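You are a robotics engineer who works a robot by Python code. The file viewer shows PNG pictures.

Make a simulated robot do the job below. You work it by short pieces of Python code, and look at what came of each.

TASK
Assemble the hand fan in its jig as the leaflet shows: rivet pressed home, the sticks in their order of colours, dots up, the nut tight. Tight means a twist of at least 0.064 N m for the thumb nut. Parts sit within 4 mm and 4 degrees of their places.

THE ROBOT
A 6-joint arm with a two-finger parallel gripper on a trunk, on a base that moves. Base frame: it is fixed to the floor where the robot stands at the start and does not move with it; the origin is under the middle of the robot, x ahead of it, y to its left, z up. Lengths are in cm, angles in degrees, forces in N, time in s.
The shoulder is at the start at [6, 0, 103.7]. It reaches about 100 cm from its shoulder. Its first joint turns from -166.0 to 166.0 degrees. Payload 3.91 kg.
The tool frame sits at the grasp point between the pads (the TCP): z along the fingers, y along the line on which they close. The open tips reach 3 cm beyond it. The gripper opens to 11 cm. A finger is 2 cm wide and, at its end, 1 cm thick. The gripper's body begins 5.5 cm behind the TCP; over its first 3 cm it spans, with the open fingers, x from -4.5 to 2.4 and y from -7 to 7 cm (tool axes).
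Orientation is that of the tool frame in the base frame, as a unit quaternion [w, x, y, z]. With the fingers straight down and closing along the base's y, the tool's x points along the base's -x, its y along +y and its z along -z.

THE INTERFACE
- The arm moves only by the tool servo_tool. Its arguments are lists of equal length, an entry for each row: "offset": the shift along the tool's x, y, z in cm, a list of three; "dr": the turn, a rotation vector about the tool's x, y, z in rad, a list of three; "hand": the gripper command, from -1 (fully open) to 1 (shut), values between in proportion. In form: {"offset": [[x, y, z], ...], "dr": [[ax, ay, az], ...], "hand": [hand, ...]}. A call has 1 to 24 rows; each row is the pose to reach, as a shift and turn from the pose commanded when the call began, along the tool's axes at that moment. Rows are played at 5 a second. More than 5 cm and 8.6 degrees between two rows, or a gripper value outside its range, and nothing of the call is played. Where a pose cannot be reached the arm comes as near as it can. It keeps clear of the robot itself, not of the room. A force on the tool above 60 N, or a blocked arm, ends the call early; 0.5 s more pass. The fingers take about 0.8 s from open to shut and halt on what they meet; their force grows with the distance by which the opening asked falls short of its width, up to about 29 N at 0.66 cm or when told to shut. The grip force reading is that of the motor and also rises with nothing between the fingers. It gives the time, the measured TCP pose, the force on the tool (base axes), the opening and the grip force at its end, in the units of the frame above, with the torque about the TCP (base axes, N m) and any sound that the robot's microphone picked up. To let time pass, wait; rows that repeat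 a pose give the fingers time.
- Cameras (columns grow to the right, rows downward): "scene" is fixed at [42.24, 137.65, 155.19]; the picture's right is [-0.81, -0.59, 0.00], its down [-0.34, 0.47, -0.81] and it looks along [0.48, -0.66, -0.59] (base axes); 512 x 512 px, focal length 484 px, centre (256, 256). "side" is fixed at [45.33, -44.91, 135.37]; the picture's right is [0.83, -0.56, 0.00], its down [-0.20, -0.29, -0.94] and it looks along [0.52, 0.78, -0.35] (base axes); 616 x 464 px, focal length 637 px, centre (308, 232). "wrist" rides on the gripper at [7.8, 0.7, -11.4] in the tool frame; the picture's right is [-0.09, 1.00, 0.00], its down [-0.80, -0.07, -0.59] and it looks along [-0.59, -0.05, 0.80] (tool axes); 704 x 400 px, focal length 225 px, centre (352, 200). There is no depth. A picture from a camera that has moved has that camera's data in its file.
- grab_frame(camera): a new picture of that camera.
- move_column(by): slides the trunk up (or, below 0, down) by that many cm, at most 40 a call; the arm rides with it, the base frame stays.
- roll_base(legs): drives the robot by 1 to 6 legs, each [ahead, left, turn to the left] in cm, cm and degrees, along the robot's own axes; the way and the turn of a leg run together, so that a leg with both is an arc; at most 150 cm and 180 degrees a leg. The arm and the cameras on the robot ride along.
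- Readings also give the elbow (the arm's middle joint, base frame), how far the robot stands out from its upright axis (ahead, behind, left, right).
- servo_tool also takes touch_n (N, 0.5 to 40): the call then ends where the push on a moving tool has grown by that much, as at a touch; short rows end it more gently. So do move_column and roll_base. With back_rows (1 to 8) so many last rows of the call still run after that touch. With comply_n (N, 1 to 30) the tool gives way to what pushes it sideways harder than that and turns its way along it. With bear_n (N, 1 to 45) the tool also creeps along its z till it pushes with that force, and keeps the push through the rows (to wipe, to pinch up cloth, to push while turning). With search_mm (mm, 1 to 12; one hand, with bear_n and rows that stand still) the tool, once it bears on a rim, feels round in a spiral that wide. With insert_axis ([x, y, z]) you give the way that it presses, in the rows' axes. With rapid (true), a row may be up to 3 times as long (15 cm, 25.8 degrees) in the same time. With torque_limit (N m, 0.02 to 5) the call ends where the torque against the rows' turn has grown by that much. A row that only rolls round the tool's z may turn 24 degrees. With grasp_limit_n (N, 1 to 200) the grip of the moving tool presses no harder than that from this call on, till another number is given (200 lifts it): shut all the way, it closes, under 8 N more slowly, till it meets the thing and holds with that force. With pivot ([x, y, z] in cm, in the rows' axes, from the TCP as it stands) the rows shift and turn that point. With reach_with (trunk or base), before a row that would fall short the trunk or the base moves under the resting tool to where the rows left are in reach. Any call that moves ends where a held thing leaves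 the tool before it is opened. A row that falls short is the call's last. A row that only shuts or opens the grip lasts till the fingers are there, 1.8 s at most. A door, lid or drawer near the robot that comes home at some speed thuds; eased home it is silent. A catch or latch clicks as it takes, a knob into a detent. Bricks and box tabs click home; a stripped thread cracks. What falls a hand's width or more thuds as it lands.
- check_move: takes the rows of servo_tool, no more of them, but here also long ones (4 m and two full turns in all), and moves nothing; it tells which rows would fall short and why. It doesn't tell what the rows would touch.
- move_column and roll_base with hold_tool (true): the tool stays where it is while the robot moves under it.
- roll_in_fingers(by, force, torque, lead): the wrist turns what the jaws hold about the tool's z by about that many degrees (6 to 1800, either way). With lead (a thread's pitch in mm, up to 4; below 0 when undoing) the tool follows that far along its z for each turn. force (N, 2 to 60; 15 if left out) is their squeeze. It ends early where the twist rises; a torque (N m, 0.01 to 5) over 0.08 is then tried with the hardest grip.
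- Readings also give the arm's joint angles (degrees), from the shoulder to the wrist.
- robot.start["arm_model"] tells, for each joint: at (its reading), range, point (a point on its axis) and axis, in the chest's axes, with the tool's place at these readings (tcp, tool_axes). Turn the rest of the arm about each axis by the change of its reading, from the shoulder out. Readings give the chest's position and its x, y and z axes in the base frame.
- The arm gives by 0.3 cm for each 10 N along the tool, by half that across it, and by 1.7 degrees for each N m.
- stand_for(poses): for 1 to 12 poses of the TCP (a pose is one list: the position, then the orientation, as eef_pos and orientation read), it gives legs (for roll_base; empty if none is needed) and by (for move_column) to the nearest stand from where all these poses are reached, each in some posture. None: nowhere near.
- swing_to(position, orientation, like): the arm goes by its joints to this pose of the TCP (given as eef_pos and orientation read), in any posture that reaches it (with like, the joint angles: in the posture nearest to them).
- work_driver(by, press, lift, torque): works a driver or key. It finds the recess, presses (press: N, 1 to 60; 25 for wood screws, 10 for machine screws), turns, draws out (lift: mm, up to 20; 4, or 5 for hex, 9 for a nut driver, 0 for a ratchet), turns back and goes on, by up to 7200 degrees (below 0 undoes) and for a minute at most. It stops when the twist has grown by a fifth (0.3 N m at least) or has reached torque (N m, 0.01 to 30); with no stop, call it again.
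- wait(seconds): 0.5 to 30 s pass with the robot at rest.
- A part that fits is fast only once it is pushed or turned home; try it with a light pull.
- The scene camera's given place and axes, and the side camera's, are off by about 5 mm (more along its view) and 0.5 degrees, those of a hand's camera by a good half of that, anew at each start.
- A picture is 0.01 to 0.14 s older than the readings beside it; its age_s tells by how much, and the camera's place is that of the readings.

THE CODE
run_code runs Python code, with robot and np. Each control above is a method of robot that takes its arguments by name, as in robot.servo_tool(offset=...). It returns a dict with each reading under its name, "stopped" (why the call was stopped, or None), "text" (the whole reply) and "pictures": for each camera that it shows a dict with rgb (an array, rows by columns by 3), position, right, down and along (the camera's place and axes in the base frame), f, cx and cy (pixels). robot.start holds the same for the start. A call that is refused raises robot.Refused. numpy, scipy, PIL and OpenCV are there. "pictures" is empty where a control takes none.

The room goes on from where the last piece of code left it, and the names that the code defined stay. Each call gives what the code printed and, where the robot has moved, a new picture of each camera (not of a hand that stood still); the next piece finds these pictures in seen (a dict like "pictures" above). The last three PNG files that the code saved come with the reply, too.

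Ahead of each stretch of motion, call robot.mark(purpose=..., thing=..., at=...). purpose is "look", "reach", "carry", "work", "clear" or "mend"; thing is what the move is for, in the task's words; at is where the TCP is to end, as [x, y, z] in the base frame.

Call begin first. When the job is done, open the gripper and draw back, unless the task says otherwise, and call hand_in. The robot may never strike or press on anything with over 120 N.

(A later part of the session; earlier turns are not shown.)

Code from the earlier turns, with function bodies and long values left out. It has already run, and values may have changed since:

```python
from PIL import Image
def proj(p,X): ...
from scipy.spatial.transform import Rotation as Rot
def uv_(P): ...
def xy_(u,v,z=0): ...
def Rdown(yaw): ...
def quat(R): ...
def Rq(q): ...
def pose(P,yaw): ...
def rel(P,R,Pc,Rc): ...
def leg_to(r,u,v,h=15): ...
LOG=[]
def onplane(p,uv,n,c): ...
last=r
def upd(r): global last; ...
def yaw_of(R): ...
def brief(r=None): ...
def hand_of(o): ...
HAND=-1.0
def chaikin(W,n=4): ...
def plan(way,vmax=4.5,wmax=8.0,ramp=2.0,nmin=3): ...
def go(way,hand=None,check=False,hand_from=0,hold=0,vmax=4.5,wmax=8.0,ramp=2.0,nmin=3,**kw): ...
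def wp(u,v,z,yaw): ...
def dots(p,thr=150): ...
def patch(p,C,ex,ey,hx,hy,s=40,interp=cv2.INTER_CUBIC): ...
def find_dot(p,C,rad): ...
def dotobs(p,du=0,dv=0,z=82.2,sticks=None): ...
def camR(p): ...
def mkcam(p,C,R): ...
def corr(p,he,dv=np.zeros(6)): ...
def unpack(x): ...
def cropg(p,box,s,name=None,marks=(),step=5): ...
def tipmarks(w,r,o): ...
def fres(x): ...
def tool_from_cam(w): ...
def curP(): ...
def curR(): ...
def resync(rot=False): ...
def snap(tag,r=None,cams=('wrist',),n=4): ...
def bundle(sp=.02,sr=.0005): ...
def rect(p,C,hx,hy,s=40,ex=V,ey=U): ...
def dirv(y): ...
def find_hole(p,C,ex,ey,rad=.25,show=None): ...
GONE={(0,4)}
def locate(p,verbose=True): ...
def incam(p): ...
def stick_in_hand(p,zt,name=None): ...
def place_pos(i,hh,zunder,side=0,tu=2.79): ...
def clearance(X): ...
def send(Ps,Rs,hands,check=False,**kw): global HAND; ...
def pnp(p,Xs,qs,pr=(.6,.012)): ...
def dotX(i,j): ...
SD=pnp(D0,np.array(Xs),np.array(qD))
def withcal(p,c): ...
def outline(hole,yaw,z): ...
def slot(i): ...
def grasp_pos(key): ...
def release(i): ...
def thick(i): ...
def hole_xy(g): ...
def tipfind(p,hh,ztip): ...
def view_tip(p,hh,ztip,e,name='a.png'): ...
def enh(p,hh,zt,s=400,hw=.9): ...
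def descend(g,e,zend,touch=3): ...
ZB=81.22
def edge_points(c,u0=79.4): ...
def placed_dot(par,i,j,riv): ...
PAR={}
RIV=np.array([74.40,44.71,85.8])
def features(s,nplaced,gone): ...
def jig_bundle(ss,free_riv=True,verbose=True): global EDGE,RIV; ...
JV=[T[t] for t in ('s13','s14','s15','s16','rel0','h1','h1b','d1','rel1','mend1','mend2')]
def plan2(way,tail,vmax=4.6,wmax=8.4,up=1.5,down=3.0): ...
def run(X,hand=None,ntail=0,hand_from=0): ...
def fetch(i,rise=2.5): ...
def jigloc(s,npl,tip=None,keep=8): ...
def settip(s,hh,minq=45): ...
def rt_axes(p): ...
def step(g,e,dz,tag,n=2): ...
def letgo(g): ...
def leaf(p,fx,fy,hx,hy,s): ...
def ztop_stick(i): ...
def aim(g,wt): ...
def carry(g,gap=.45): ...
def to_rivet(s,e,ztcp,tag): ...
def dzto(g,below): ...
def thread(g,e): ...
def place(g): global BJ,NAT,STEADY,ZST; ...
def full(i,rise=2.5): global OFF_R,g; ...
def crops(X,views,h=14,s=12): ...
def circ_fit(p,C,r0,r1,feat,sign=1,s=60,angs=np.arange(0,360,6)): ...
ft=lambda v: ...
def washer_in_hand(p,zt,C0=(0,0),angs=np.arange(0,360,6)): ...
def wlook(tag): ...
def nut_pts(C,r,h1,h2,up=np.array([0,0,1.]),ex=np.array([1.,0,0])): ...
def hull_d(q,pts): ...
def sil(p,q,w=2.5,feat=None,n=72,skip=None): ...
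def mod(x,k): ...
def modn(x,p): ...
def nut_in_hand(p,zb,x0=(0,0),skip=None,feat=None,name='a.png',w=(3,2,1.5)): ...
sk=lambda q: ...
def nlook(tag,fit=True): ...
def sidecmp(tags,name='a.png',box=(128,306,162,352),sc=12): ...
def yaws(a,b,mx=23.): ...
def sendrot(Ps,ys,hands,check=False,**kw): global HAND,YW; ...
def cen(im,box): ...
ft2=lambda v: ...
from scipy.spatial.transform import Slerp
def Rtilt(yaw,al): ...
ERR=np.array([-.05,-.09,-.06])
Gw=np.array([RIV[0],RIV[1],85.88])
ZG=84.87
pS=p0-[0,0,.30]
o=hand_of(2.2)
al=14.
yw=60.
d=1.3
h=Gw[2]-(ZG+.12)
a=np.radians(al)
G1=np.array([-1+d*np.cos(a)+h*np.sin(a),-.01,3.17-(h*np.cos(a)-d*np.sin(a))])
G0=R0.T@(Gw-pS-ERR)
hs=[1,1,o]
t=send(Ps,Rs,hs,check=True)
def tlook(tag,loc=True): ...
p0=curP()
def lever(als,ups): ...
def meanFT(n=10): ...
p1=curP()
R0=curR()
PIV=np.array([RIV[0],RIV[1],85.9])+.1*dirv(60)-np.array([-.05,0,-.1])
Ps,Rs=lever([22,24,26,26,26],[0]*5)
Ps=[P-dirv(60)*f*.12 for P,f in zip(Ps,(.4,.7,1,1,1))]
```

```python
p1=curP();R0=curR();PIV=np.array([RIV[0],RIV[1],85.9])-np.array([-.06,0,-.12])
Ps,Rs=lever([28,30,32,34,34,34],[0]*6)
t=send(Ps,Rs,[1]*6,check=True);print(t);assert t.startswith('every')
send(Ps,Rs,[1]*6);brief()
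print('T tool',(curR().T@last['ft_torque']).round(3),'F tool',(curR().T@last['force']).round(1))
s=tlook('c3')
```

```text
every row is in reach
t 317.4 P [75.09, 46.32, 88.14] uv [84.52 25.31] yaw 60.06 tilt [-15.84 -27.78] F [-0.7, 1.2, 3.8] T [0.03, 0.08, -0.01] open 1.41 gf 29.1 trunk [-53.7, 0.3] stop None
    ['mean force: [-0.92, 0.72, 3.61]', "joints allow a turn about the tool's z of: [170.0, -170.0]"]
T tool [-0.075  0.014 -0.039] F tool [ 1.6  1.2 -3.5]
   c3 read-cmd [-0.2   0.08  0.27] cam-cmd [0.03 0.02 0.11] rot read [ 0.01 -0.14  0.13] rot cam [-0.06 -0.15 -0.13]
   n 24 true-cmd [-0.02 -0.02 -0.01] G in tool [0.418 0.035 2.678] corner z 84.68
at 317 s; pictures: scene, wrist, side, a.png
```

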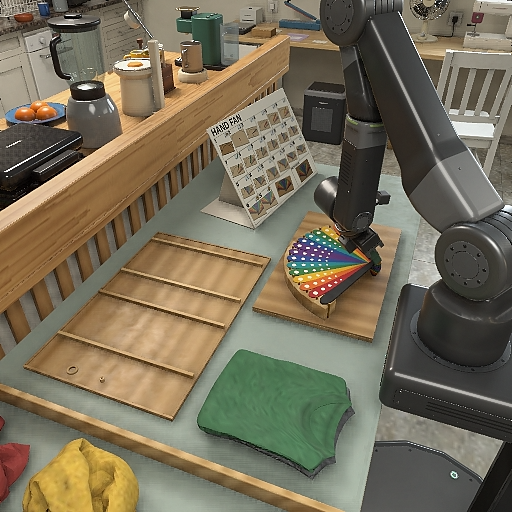

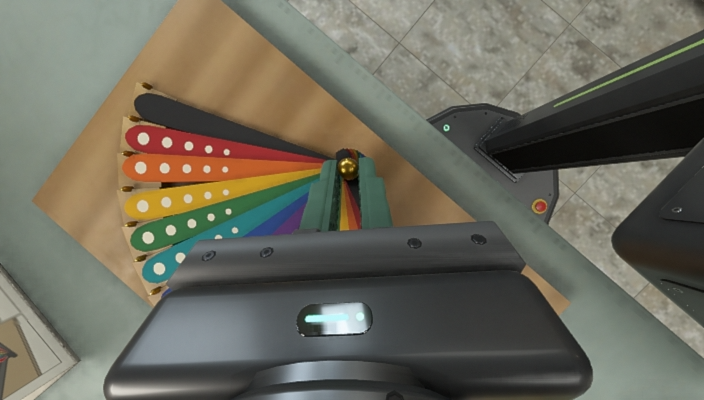

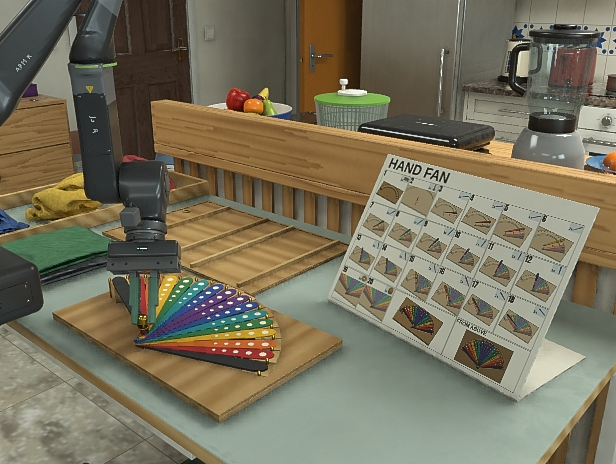

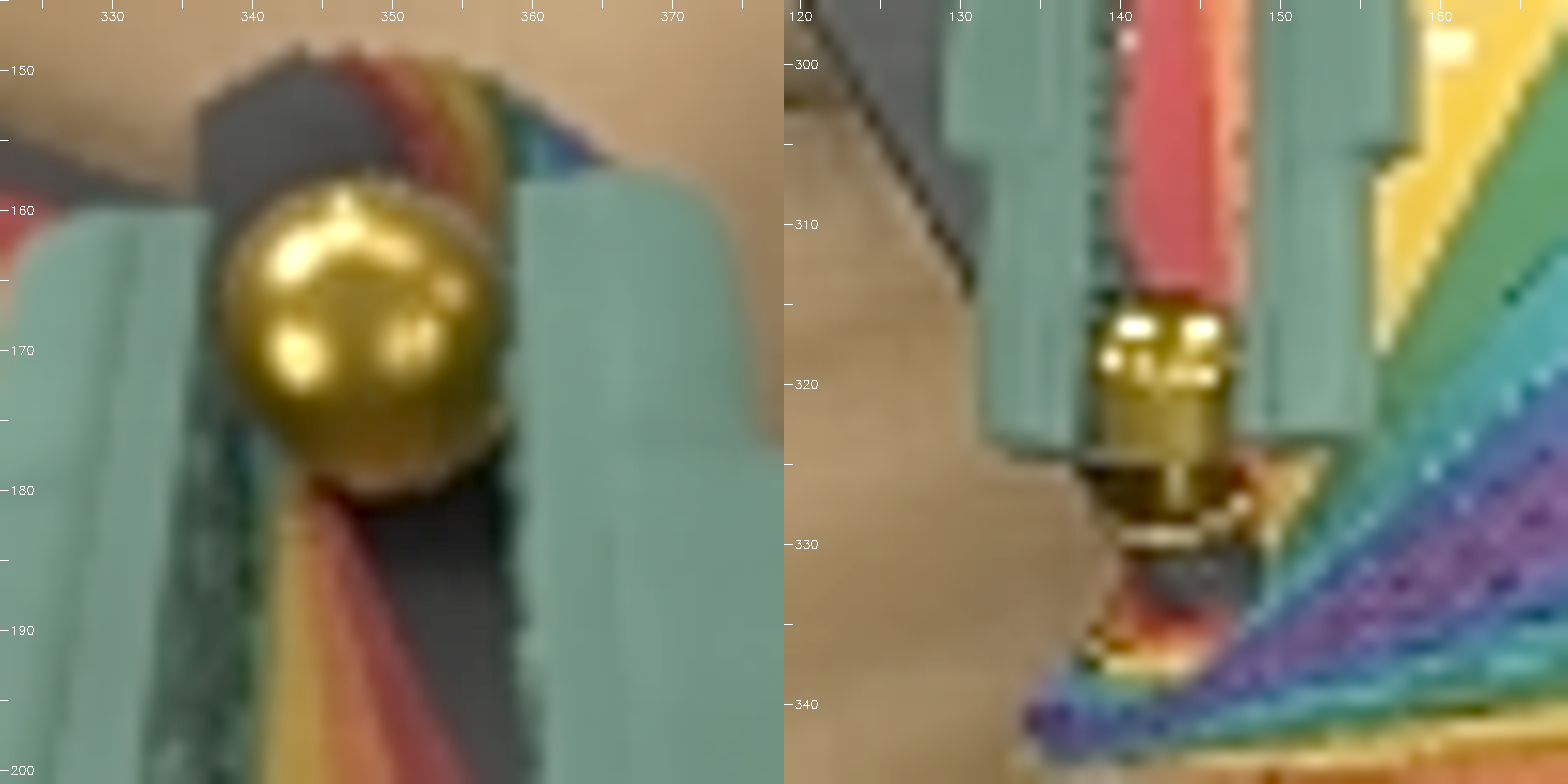

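```python
p0=curP();R=curR()
send([p0+[0,0,.2],p0+[0,0,.4],p0+[0,0,.4]],[R]*3,[1]*3);brief()
s=tlook('c4')
```

```text
t 318.1 P [75.01, 46.23, 88.44] uv [84.42 25.24] yaw 59.93 tilt [-15.91 -27.53] F [0.9, 0.3, 0.2] T [0.04, -0.05, -0.01] open 1.41 gf 28.9 trunk [-53.7, 0.3] stop None
    ["joints allow a turn about the tool's z of: [170.0, -170.0]"]
   c4 read-cmd [-0.28 -0.01  0.17] cam-cmd [-0.01 -0.06  0.17] rot read [ 0.24 -0.17 -0.06] rot cam [ 0.08 -0.21 -0.19]
   n 24 true-cmd [-0.11  0.03 -0.1 ] G in tool [ 0.254 -0.067  2.926] corner z 84.97
at 318 s; pictures: scene, wrist, side, a.png
```

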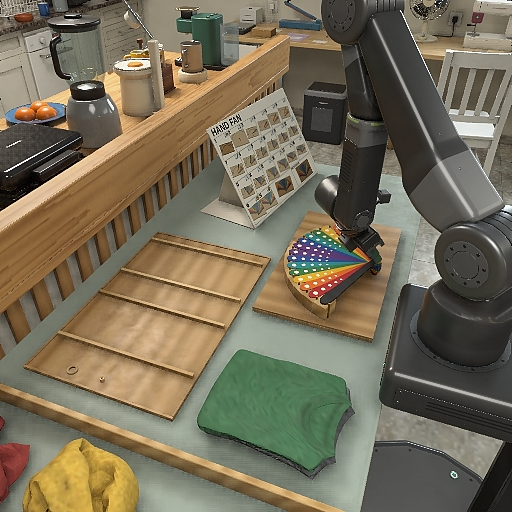

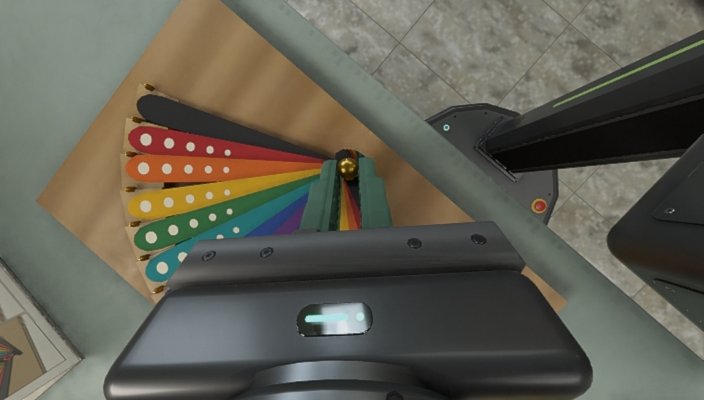

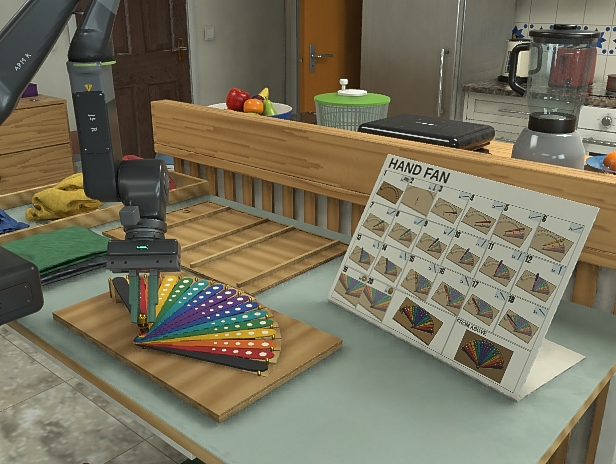

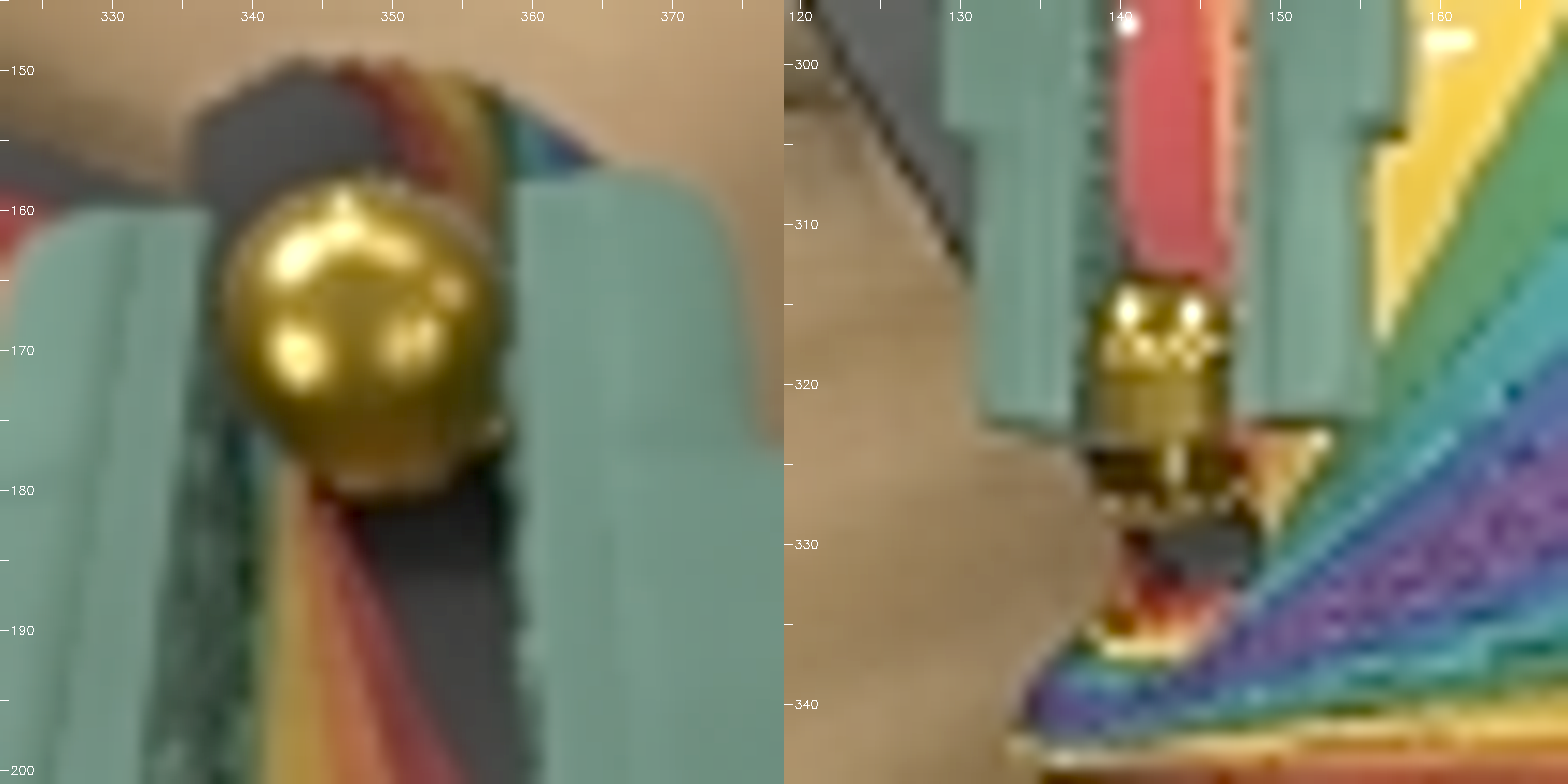

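```python
sidecmp(['nr6','c0','c1','c2','c3','c4'],box=(132,310,154,352),sc=13)
T={d['tag']:d for d in LOG}
for k in ['nr5','nr6','c0','c1','c2','c3','c4']:
    a=T[k]['side']['rgb'].astype(float)
    print(k,' '.join('%3d'%v for v in a[312:333,143].mean(1)))
print('   ',' '.join('%3d'%v for v in range(312,333)))
for k in ['nr5','nr6','c0','c1','c2','c3','c4']:
    a=T[k]['side']['rgb'].astype(float)
    print(k,' '.join('%3d'%v for v in a[312:333,141].mean(1)))
```

```text
nr5  87  87  93  37  23  46  34 137 204 102  43  47  57  57  87  86  25 120  36  41  41
nr6  86  38  17  69  40  99 193 117  46  49  56  58  95  84  29 167  36  33  34  18  17
c0  86  87  91  37  44  56  44 148 206 111  48  56  58  61  68  51  26 147  36  41  36
c1  88  92  55  24  44  41  48 167  78  52  63  65  66 113 119  27 102  36  31  34  22
c2  85  86  92  39  38  88  63 178 217  94  53  60  60  62 112  96  27 141  33  41  39
c3  83  88  34  37  59  65  96 148  70  76  80  82  68  98  88  58  20 109  27  46  36
c4  82  41  50  71  81 148  77  70  76  76  82  76 112 107  51  51  44  29  33  18  21
    312 313 314 315 316 317 318 319 320 321 322 323 324 325 326 327 328 329 330 331 332
nr5  91  78  49  30  47 177  38  36 132  82  25  27  35  39  27  14  19  74  27  25  26
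nr6  66  28  31 102  27  47 127  84  23  31  30  37  32  17  20  83  25  18  17  24  38
c0  92  79  59  31  83 155  51 155 148  89  49  54  55  59  33  18  18  64  24  24  26
c1  88  72  33  89 232  73  59 164  77  47  54  56  62  40  17  19  76  28  18  24  40
c2  95  68  49  24  79 103  46  96 149  73  45  53  60  60  29  17  17  76  20  20  27
c3  70  66  25  60 236  67 140 121  54  60  59  60  69  14  13  13  15  93  16  24  29
c4  62  24  79 108  55 168 104  51  68  66  67  57  18  16  15  58  50  10  16  35  29
at 318 s; pictures: a.png
```

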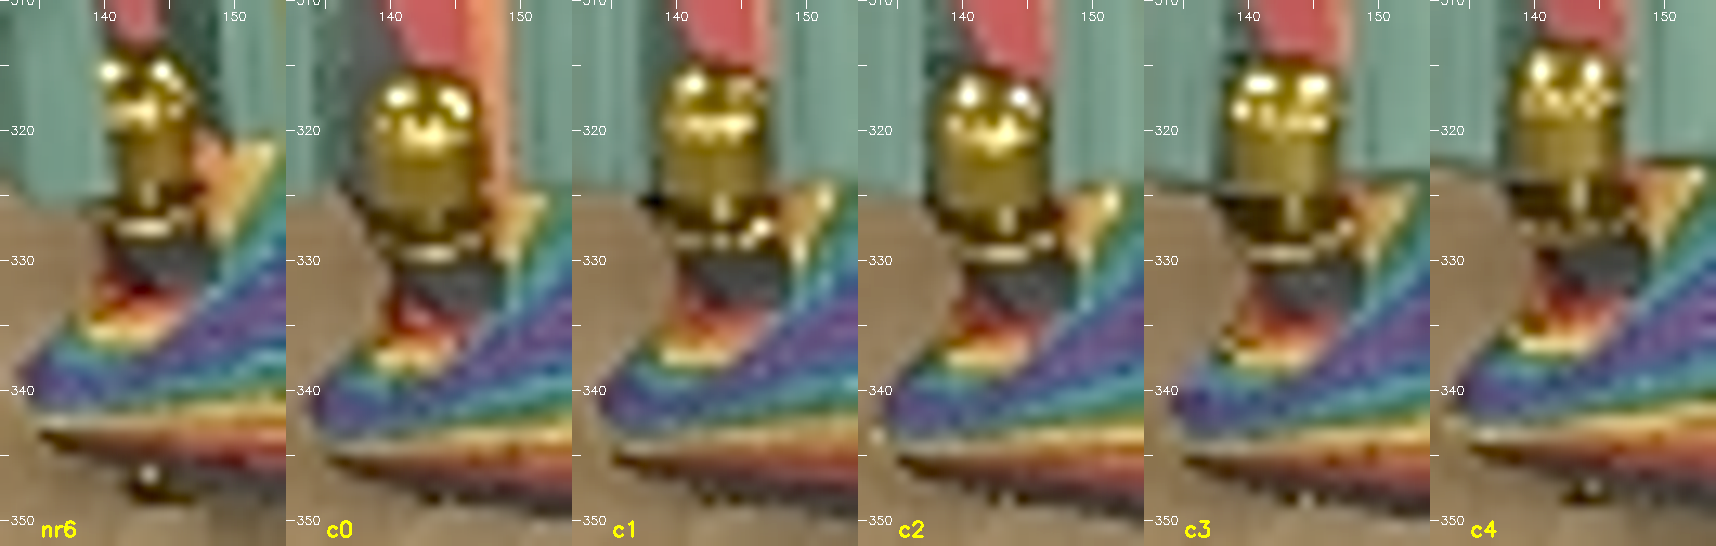

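```python
p1=curP();R0=curR();PIV=np.array([RIV[0],RIV[1],86.2])-np.array([-.09,.02,-.1])
Ps,Rs=lever([31,28,26,26,26],[0]*5)
send(Ps,Rs,[1]*5);brief()
print('T tool',(curR().T@last['ft_torque']).round(3),'F tool',(curR().T@last['force']).round(1))
s=tlook('c5');sidecmp(['nr6','c2','c3','c4','c5'],box=(132,310,154,352),sc=14,name='b.png')
```

```text
t 319.2 P [74.94, 45.99, 88.82] uv [84.29 25.03] yaw 59.97 tilt [-12.64 -21.85] F [-0.4, 0.3, -0.2] T [0.0, 0.01, 0.03] open 1.41 gf 29.3 trunk [-53.7, 0.3] stop None
    ['mean force: [-0.11, -0.11, -0.39]', "joints allow a turn about the tool's z of: [180.0, -160.0]"]
T tool [ 0.005  0.005 -0.031] F tool [-0.1  0.5  0.2]
   c5 read-cmd [-0.21 -0.    0.31] cam-cmd [0.12 0.07 0.08] rot read [-0.12  0.08 -0.03] rot cam [-0.26  0.05 -0.14]
   n 25 true-cmd [ 0.01  0.   -0.01] G in tool [0.263 0.044 3.047] corner z 85.21
at 319 s; pictures: scene, wrist, side, a.png, b.png
```

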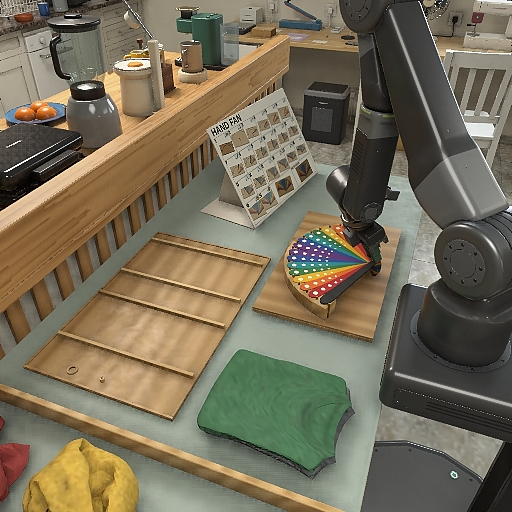

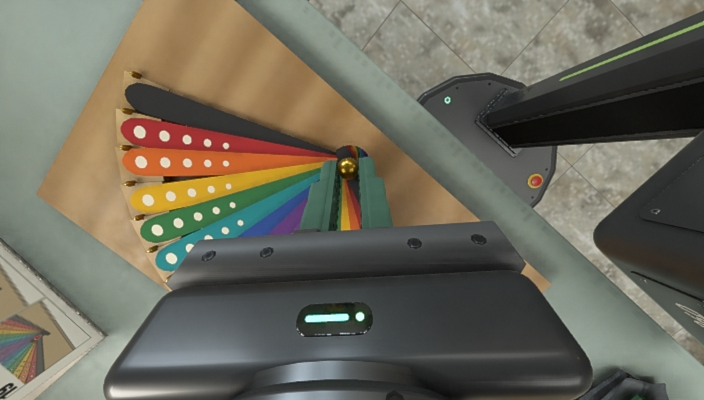

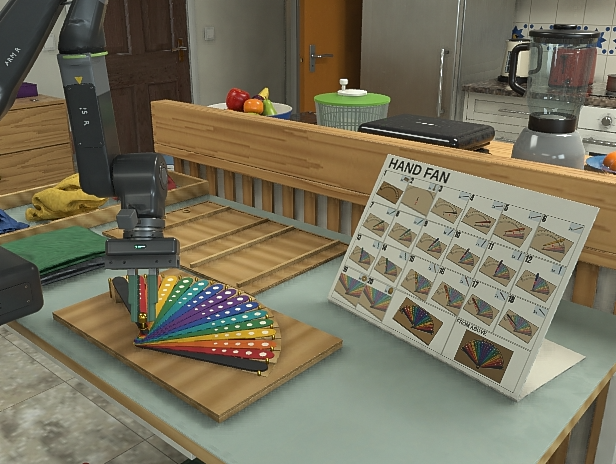

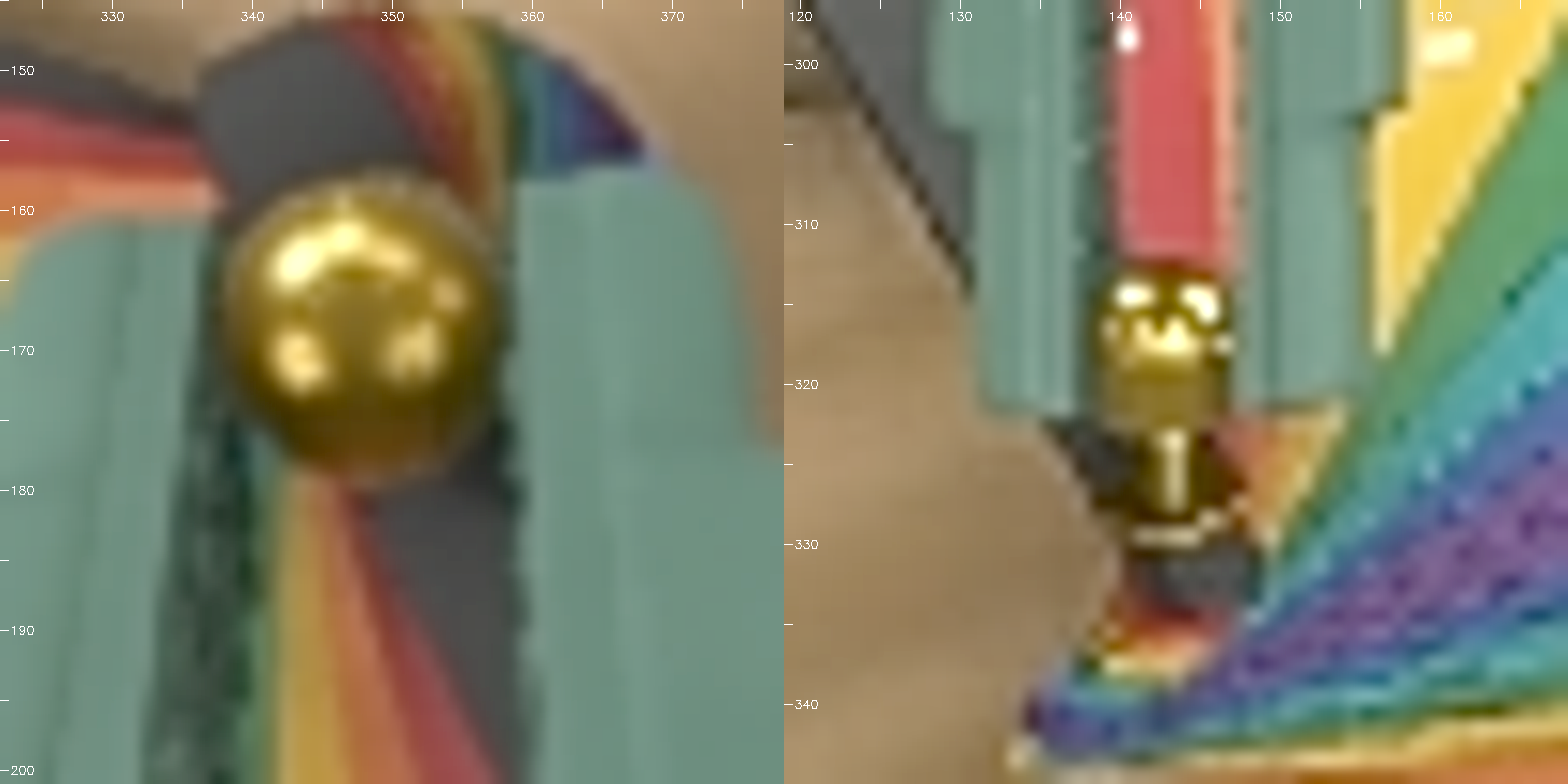

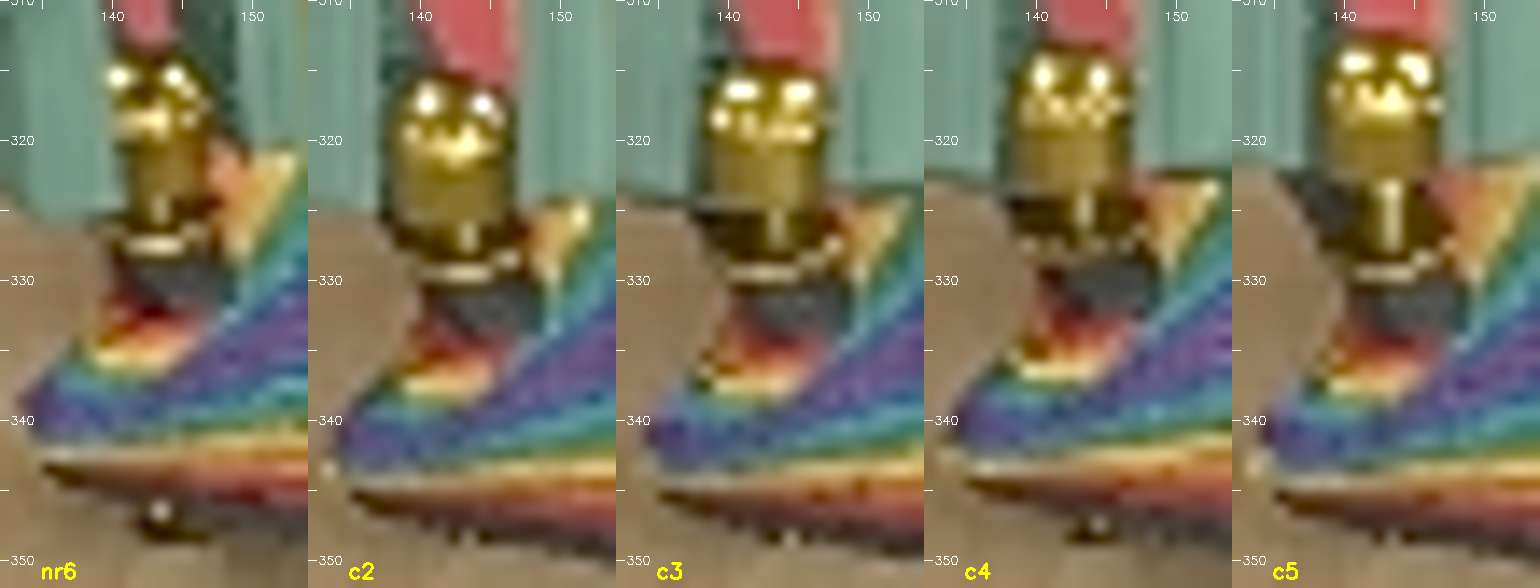

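```python
def smooth(n):
    t=np.arange(1,n+1)/n;return t*t*(3-2*t)
SP=xy_(82.2,14.5,ZB);Rf=Rdown(105.)
pf=SP-Rf@[.24,-.01,0]+[0,0,2.54+.72+.07]-ERR
p0=curP();R0=curR();sl=Slerp([0,1],Rot.from_matrix([R0,Rf]))
up=p0+[0,0,1.0];ov=np.r_[pf[:2],up[2]-.6]
W=chaikin([list(p0)+[0],list(up)+[0],list(ov)+[0],list(pf+[0,0,1.2])+[0],list(pf)+[0]])[:,:3]
sW=np.r_[0,np.cumsum(np.linalg.norm(np.diff(W,axis=0),axis=1))]
st=np.array([.5,1,1.4,1.7,1.8,1.8,1.7,1.5,1.2,.9,.6,.35,.18]);f=np.cumsum(st)/st.sum()*sW[-1]
Ps=np.stack([np.interp(f,sW,W[:,k]) for k in range(3)],1)
fr=np.array([0,.08,.21,.36,.51,.66,.8,.92,1,1,1,1,1]);Rs=list(sl(fr).as_matrix())
for P,R in zip(Ps,Rs): print(uv_(P+ERR+R@[-1,0,3.17]).round(1),uv_(P+ERR+R@[.9,0,3.26]).round(1))
t=send(Ps,Rs,[1]*len(Ps),check=True);print(t);assert t.startswith('every')
robot.mark(purpose='mend',thing='thumb nut',at=pf.tolist())
send(Ps,Rs,[1]*len(Ps));brief()
s=snap('sd0',cams=('wrist','side'),n=8);jigloc(s,16);print('tool above board',s['true'][0][2]-ZB)
q=proj(SD,SP).astype(int);SPbox=(q[0]-24,q[1]-30,q[0]+25,q[1]+19)
Image.fromarray(np.hstack([cropg(s['wrist'],(322,145,378,201),14),cropg(s['side'],SPbox,16,marks=[proj(SD,SP)])])).save('a.png')
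```

```text
[84.1 24.5 85.6] [82.8 23.3 86.4]
[83.9 23.7 85.9] [82.8 22.4 86.6]
[83.7 22.5 85.9] [82.7 21.1 86.5]
[83.5 21.1 85.9] [82.6 19.5 86.3]
[83.1 19.6 85.8] [82.5 17.8 86.1]
[82.8 18.1 85.6] [82.3 16.3 85.8]
[82.5 16.7 85.3] [82.2 14.8 85.4]
[82.2 15.7 84.5] [82.1 13.8 84.5]
[82.2 15.7 83.4] [82.2 13.8 83.3]
[82.2 15.7 82.5] [82.2 13.8 82.4]
[82.2 15.7 81.9] [82.2 13.8 81.8]
[82.2 15.7 81.6] [82.2 13.8 81.5]
[82.2 15.7 81.4] [82.2 13.8 81.3]
every row is in reach
t 322.0 P [75.48, 35.55, 84.89] uv [82.11 14.8 ] yaw 104.79 tilt [-0.05 -0.25] F [0.5, -0.3, 3.9] T [-0.03, -0.01, 0.01] open 1.41 gf 28.6 trunk [-53.7, 0.3] stop None
    ["joints allow a turn about the tool's z of: [320.0, -20.0]"]
   sd0 read-cmd [-0.14 -0.05  0.28] cam-cmd [ 0.1  -0.04  0.1 ] rot read [-0.25  0.05 -0.21] rot cam [-0.33 -0.07 -0.39]
   jig sd0 n 0 8 31 true-cmd [-0.09 -0.11  0.09] rot [-0.4   0.02 -0.33] rivet in tool [-9.147 -1.146 -1.067]
tool above board 3.4825092202627843
at 322 s; pictures: scene, wrist, side, a.png
```

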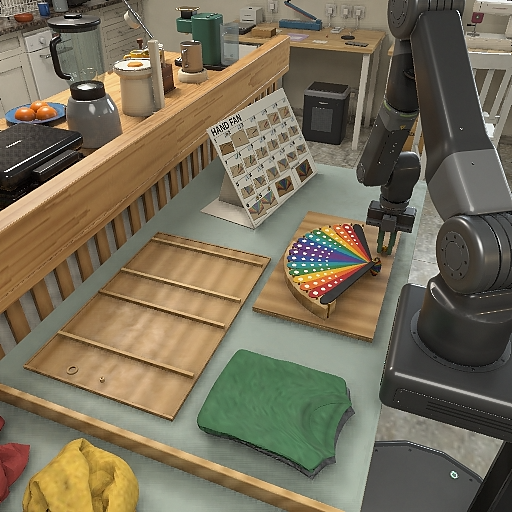

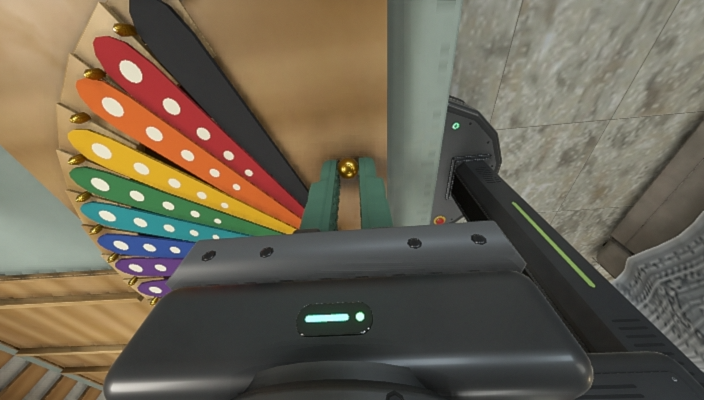

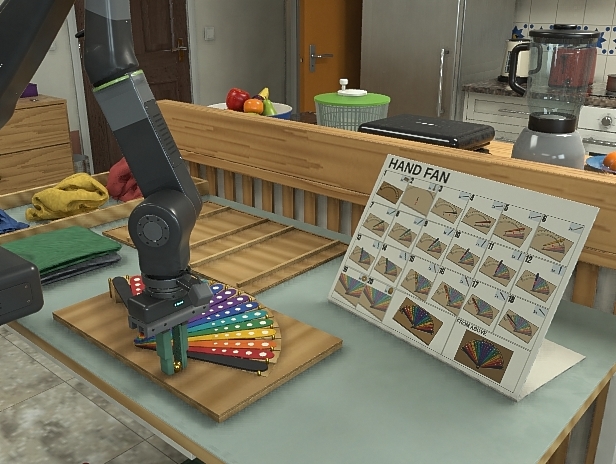

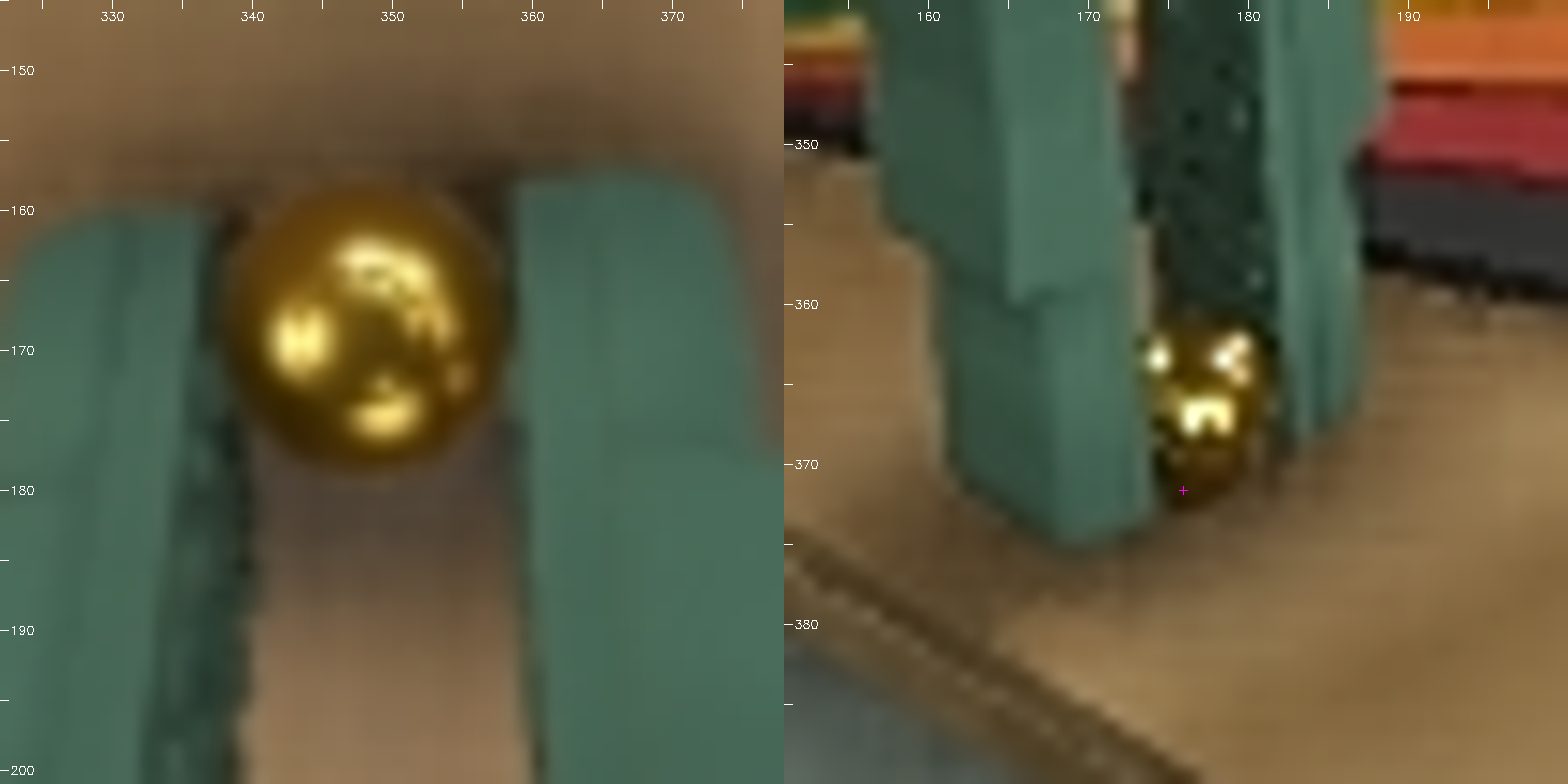

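```python
JV.pop()
p1=curP()+[0,0,.14];R=curR()
send([p1,p1,p1],[R]*3,[1,hand_of(2.4),hand_of(2.4)]);brief()
s=snap('sd1',cams=('wrist','side'),n=10);jigloc(s,16);P,Rr=s['true'];zb=P[2]-ZB;JV.pop();ssd1=s
xn=nut_in_hand(s['wrist'],zb,(.25,-.01),name='b.png');NB2=P+Rr@np.r_[xn[:2],zb];print(uv_(NB2))
Image.fromarray(np.hstack([cropg(s['wrist'],(322,145,378,201),14),cropg(s['side'],SPbox,16,marks=[proj(SD,NB2)])])).save('a.png')
```

```text
t 323.1 P [75.56, 35.7, 84.87] uv [82.23 14.93] yaw 104.95 tilt [ 0.11 -0.23] F [-1.2, 0.2, 0.0] T [0.0, -0.02, 0.02] open 2.37 gf 0.1 trunk [-53.7, 0.3] stop None
    ['mean force: [0.11, 0.38, 0.33]', "joints allow a turn about the tool's z of: [320.0, -20.0]"]
   sd1 read-cmd [-0.06  0.1   0.12] cam-cmd [0.07 0.09 0.07] rot read [-0.23 -0.11 -0.05] rot cam [-0.29 -0.08 -0.4 ]
   jig sd1 n 0 8 29 true-cmd [-0.03 -0.04 -0.09] rot [-0.45  0.   -0.33] rivet in tool [-9.104 -1.067 -1.117]
   nut in hand [ 0.023 -0.     0.69 ] zb 3.4398238421923253 res 0.74 72
[82.216 14.729 81.22 ]
at 323 s; pictures: scene, wrist, side, b.png, a.png
```

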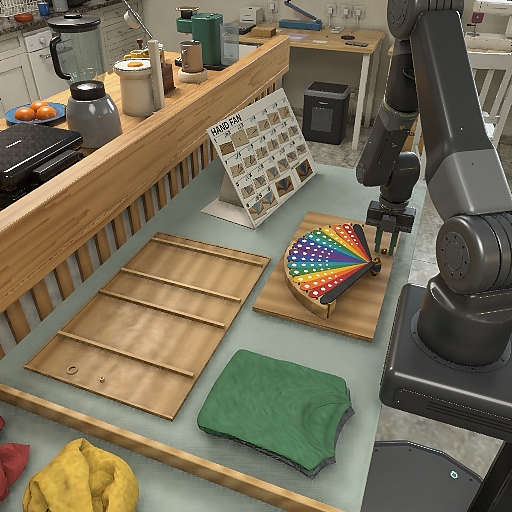

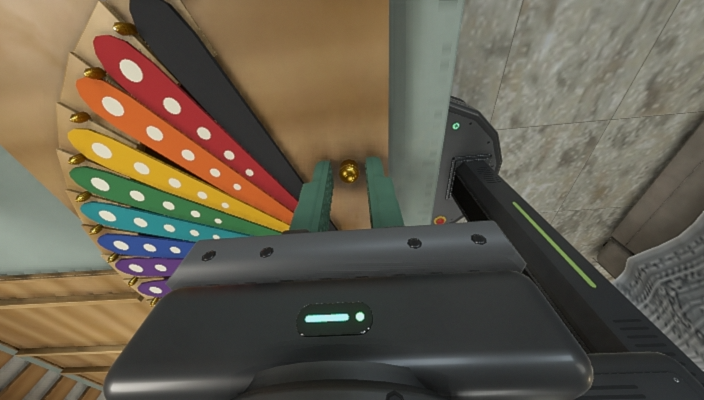

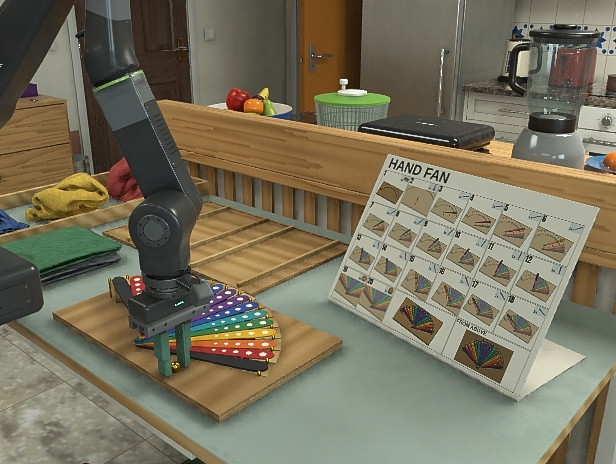

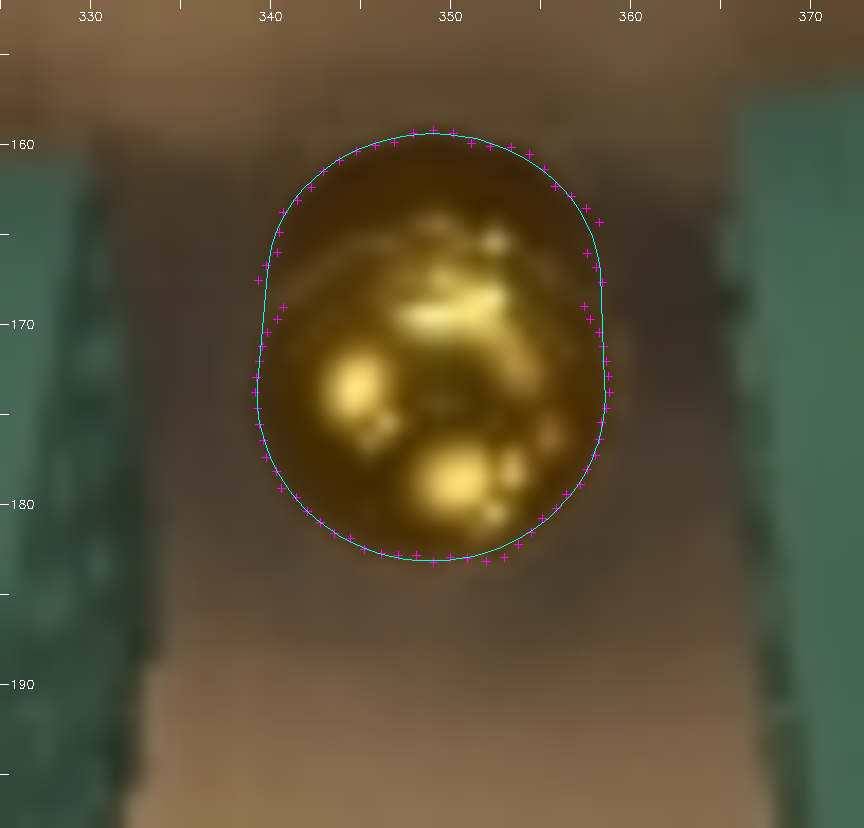

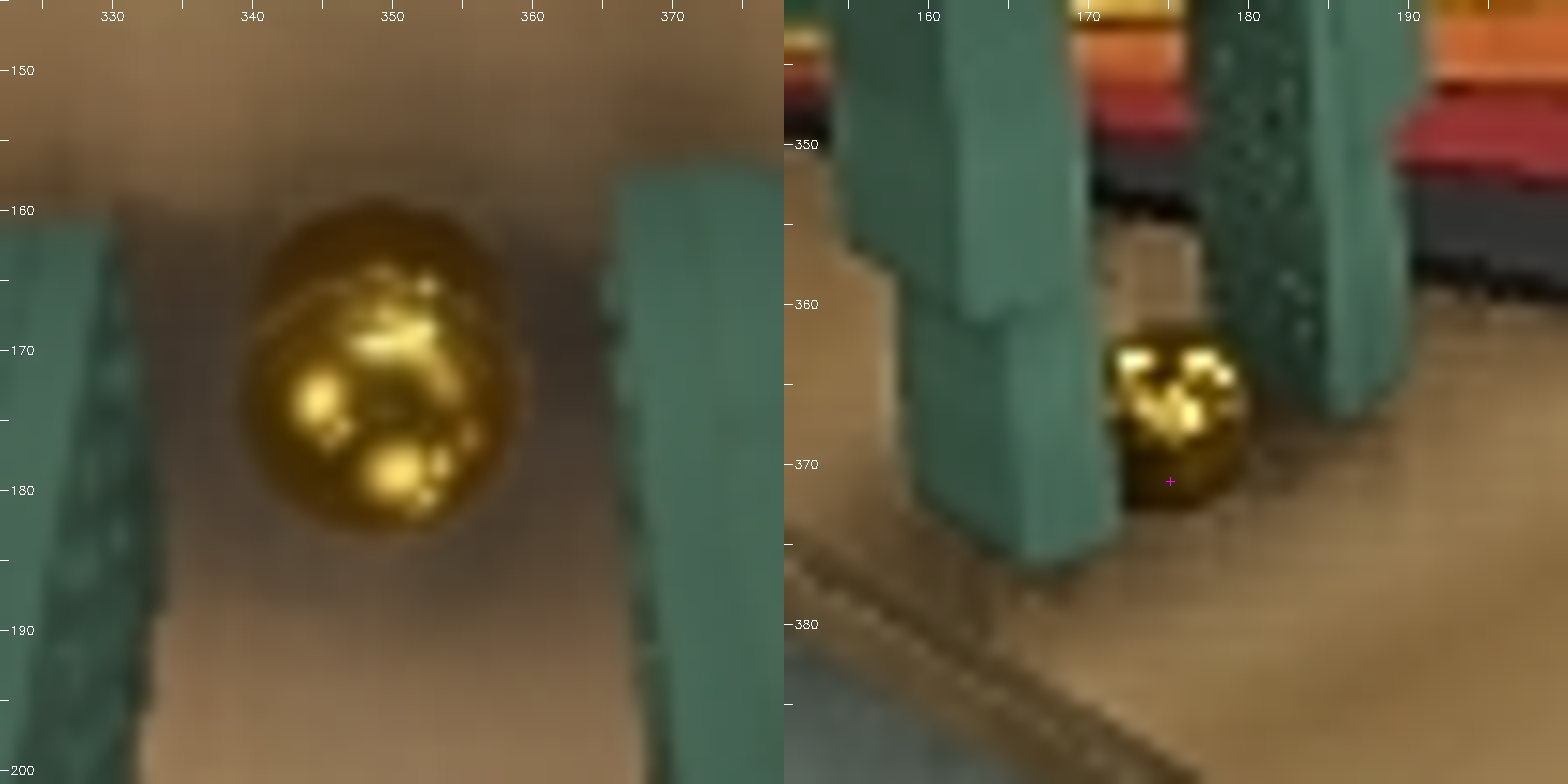

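```python
PNUT=curP().copy();R=curR()
tg=RIV-R@[0,.005,0]+[0,0,2.72]-np.array([-.05,-.09,-.05])
robot.mark(purpose='mend',thing='rivet',at=tg.tolist())
p=curP();zc=tg[2]+1.5
way=[[p[0],p[1],zc,105],[tg[0],tg[1],zc,105],list(tg)+[105]]
X=plan2(way,[.35,.18],vmax=2.2,up=1.5,down=3)
for x in X: print(uv_(x[:3]-[0,0,3.17]).round(1),end=' ')
run(X,hand=hand_of(1.6),hand_from=3);brief()
hh=np.array([0,.005]);zt=2.72
s=wlook('m5')
```

```text
[82.3 14.8 82.2] [82.3 14.8 83.9] [82.4 15.6 85.9] [82.6 17.5 86.7] [82.9 19.7 86.8] [83.2 21.8 86.7] [83.3 23.4 86.5] [83.4 23.9 85.8] [83.4 24.  85.5] [83.4 24.  85.3] t 325.4 P [74.43, 44.62, 88.47] uv [83.44 23.84] yaw 104.79 tilt [ 0.11 -0.23] F [0.3, 0.2, 0.5] T [-0.02, -0.01, -0.05] open 1.61 gf 0.1 trunk [-53.7, 0.3] stop None
    ["joints allow a turn about the tool's z of: [310.0, -30.0]"]
   m5 read-cmd [ 0.05 -0.11 -0.01] cam-cmd [-0.05  0.06 -0.16] rot read [-0.23 -0.11 -0.21] rot cam [-0.35 -0.09 -0.33]
   jig m5 n 0 12 41 true-cmd [-0.06 -0.06 -0.18] rot [-0.62 -0.1  -0.46] rivet in tool [ 0.003 -0.002  2.59 ]
   e [ 0.003 -0.007] tip below top -0.13
at 325 s; pictures: scene, wrist, side, a.png
```

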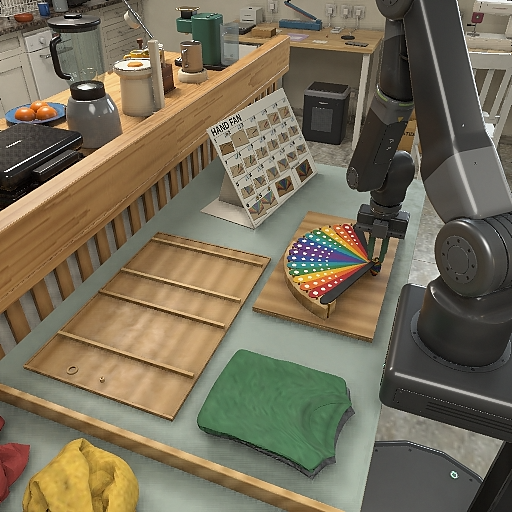

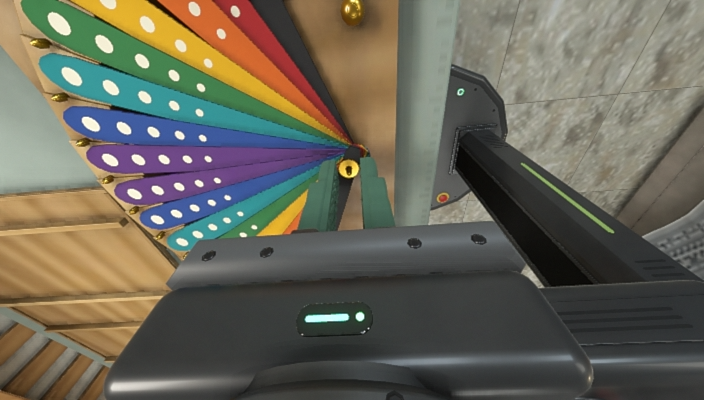

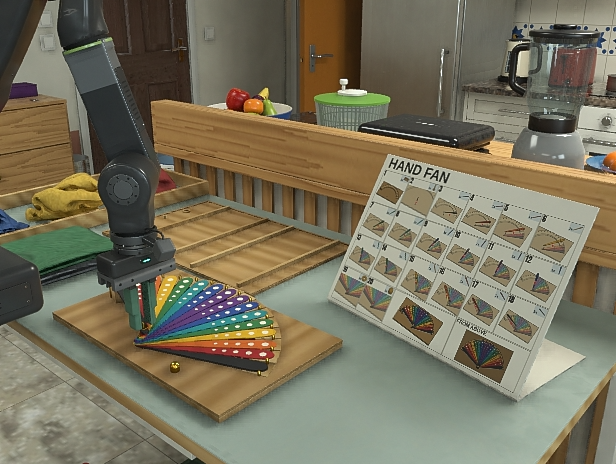

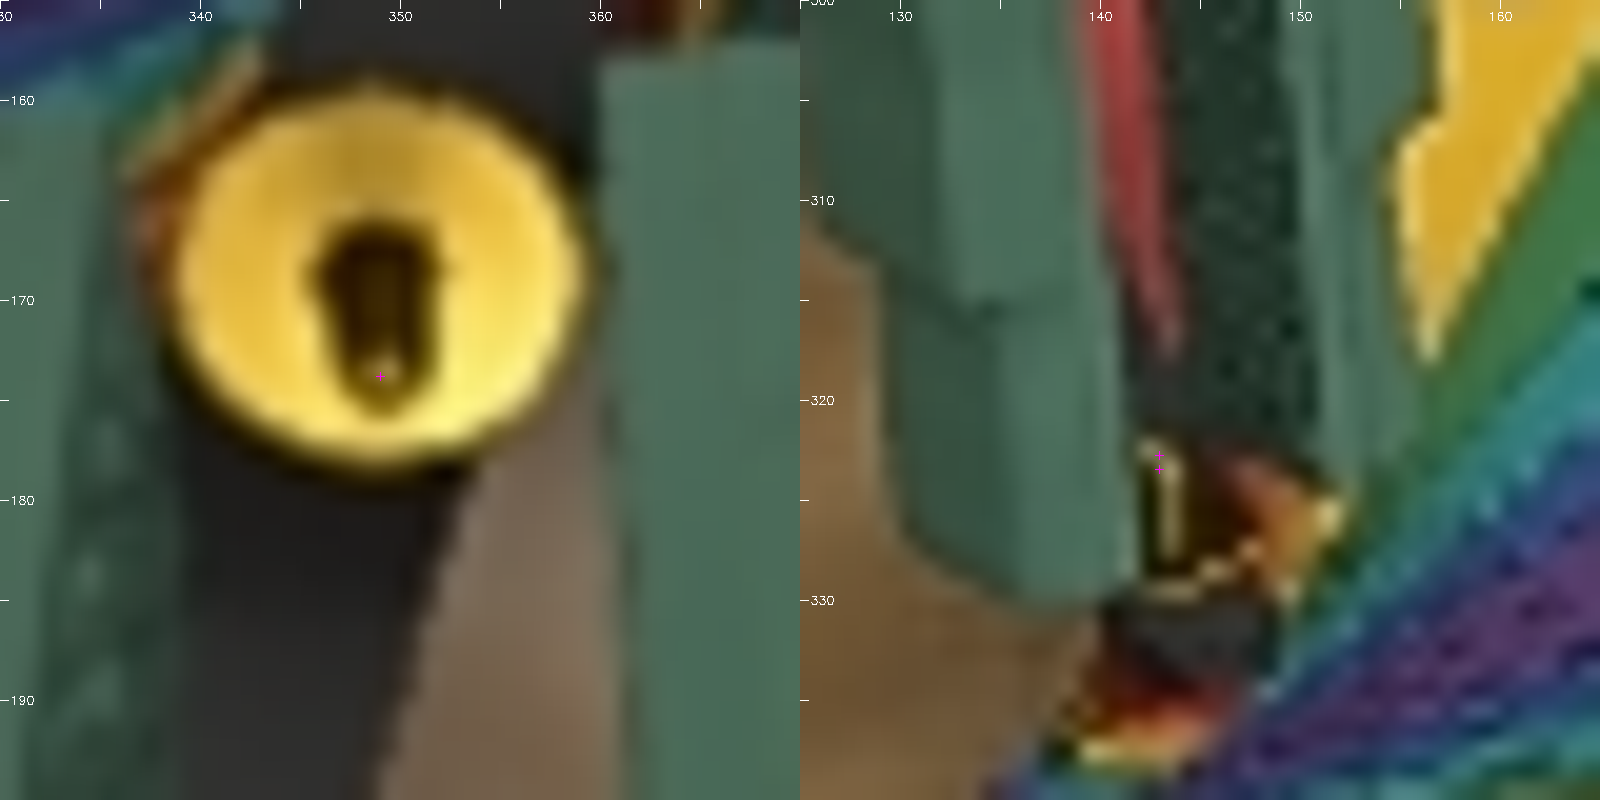

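```python
p1=curP();R=curR()
send([p1,p1,p1],[R]*3,[1]*3);brief();print('F tool',R.T@last['force'])
s=snap('m6',cams=('wrist','side'),n=6)
send([p1-[0,0,.2],p1-[0,0,.35],p1-[0,0,.1],p1,p1,p1],[R]*6,[1]*6);brief()
```

```text
t 326.6 P [74.43, 44.64, 88.52] uv [83.45 23.86] yaw 104.79 tilt [ 0.09 -0.07] F [-1.6, 0.1, 0.0] T [0.02, 0.06, 0.03] open 0.31 gf 28.9 trunk [-53.7, 0.3] stop None
    ['mean force: [-0.15, 0.34, -0.09]', "joints allow a turn about the tool's z of: [310.0, -30.0]", 'heard: snap']
F tool [-0.511  1.52   0.   ]
   m6 read-cmd [ 0.05 -0.09  0.04] cam-cmd [-0.06  0.08 -0.11] rot read [-0.07 -0.09 -0.21] rot cam [-0.26 -0.02 -0.33]
t 327.9 P [74.43, 44.64, 88.52] uv [83.45 23.86] yaw 104.79 tilt [ 0.09 -0.07] F [-0.7, 0.9, -0.2] T [-0.01, 0.06, 0.01] open 0.31 gf 29.1 trunk [-53.7, 0.3] stop None
    ['mean force: [-1.08, 0.11, 0.58]', "joints allow a turn about the tool's z of: [310.0, -30.0]"]
at 328 s; pictures: scene, wrist, side
```

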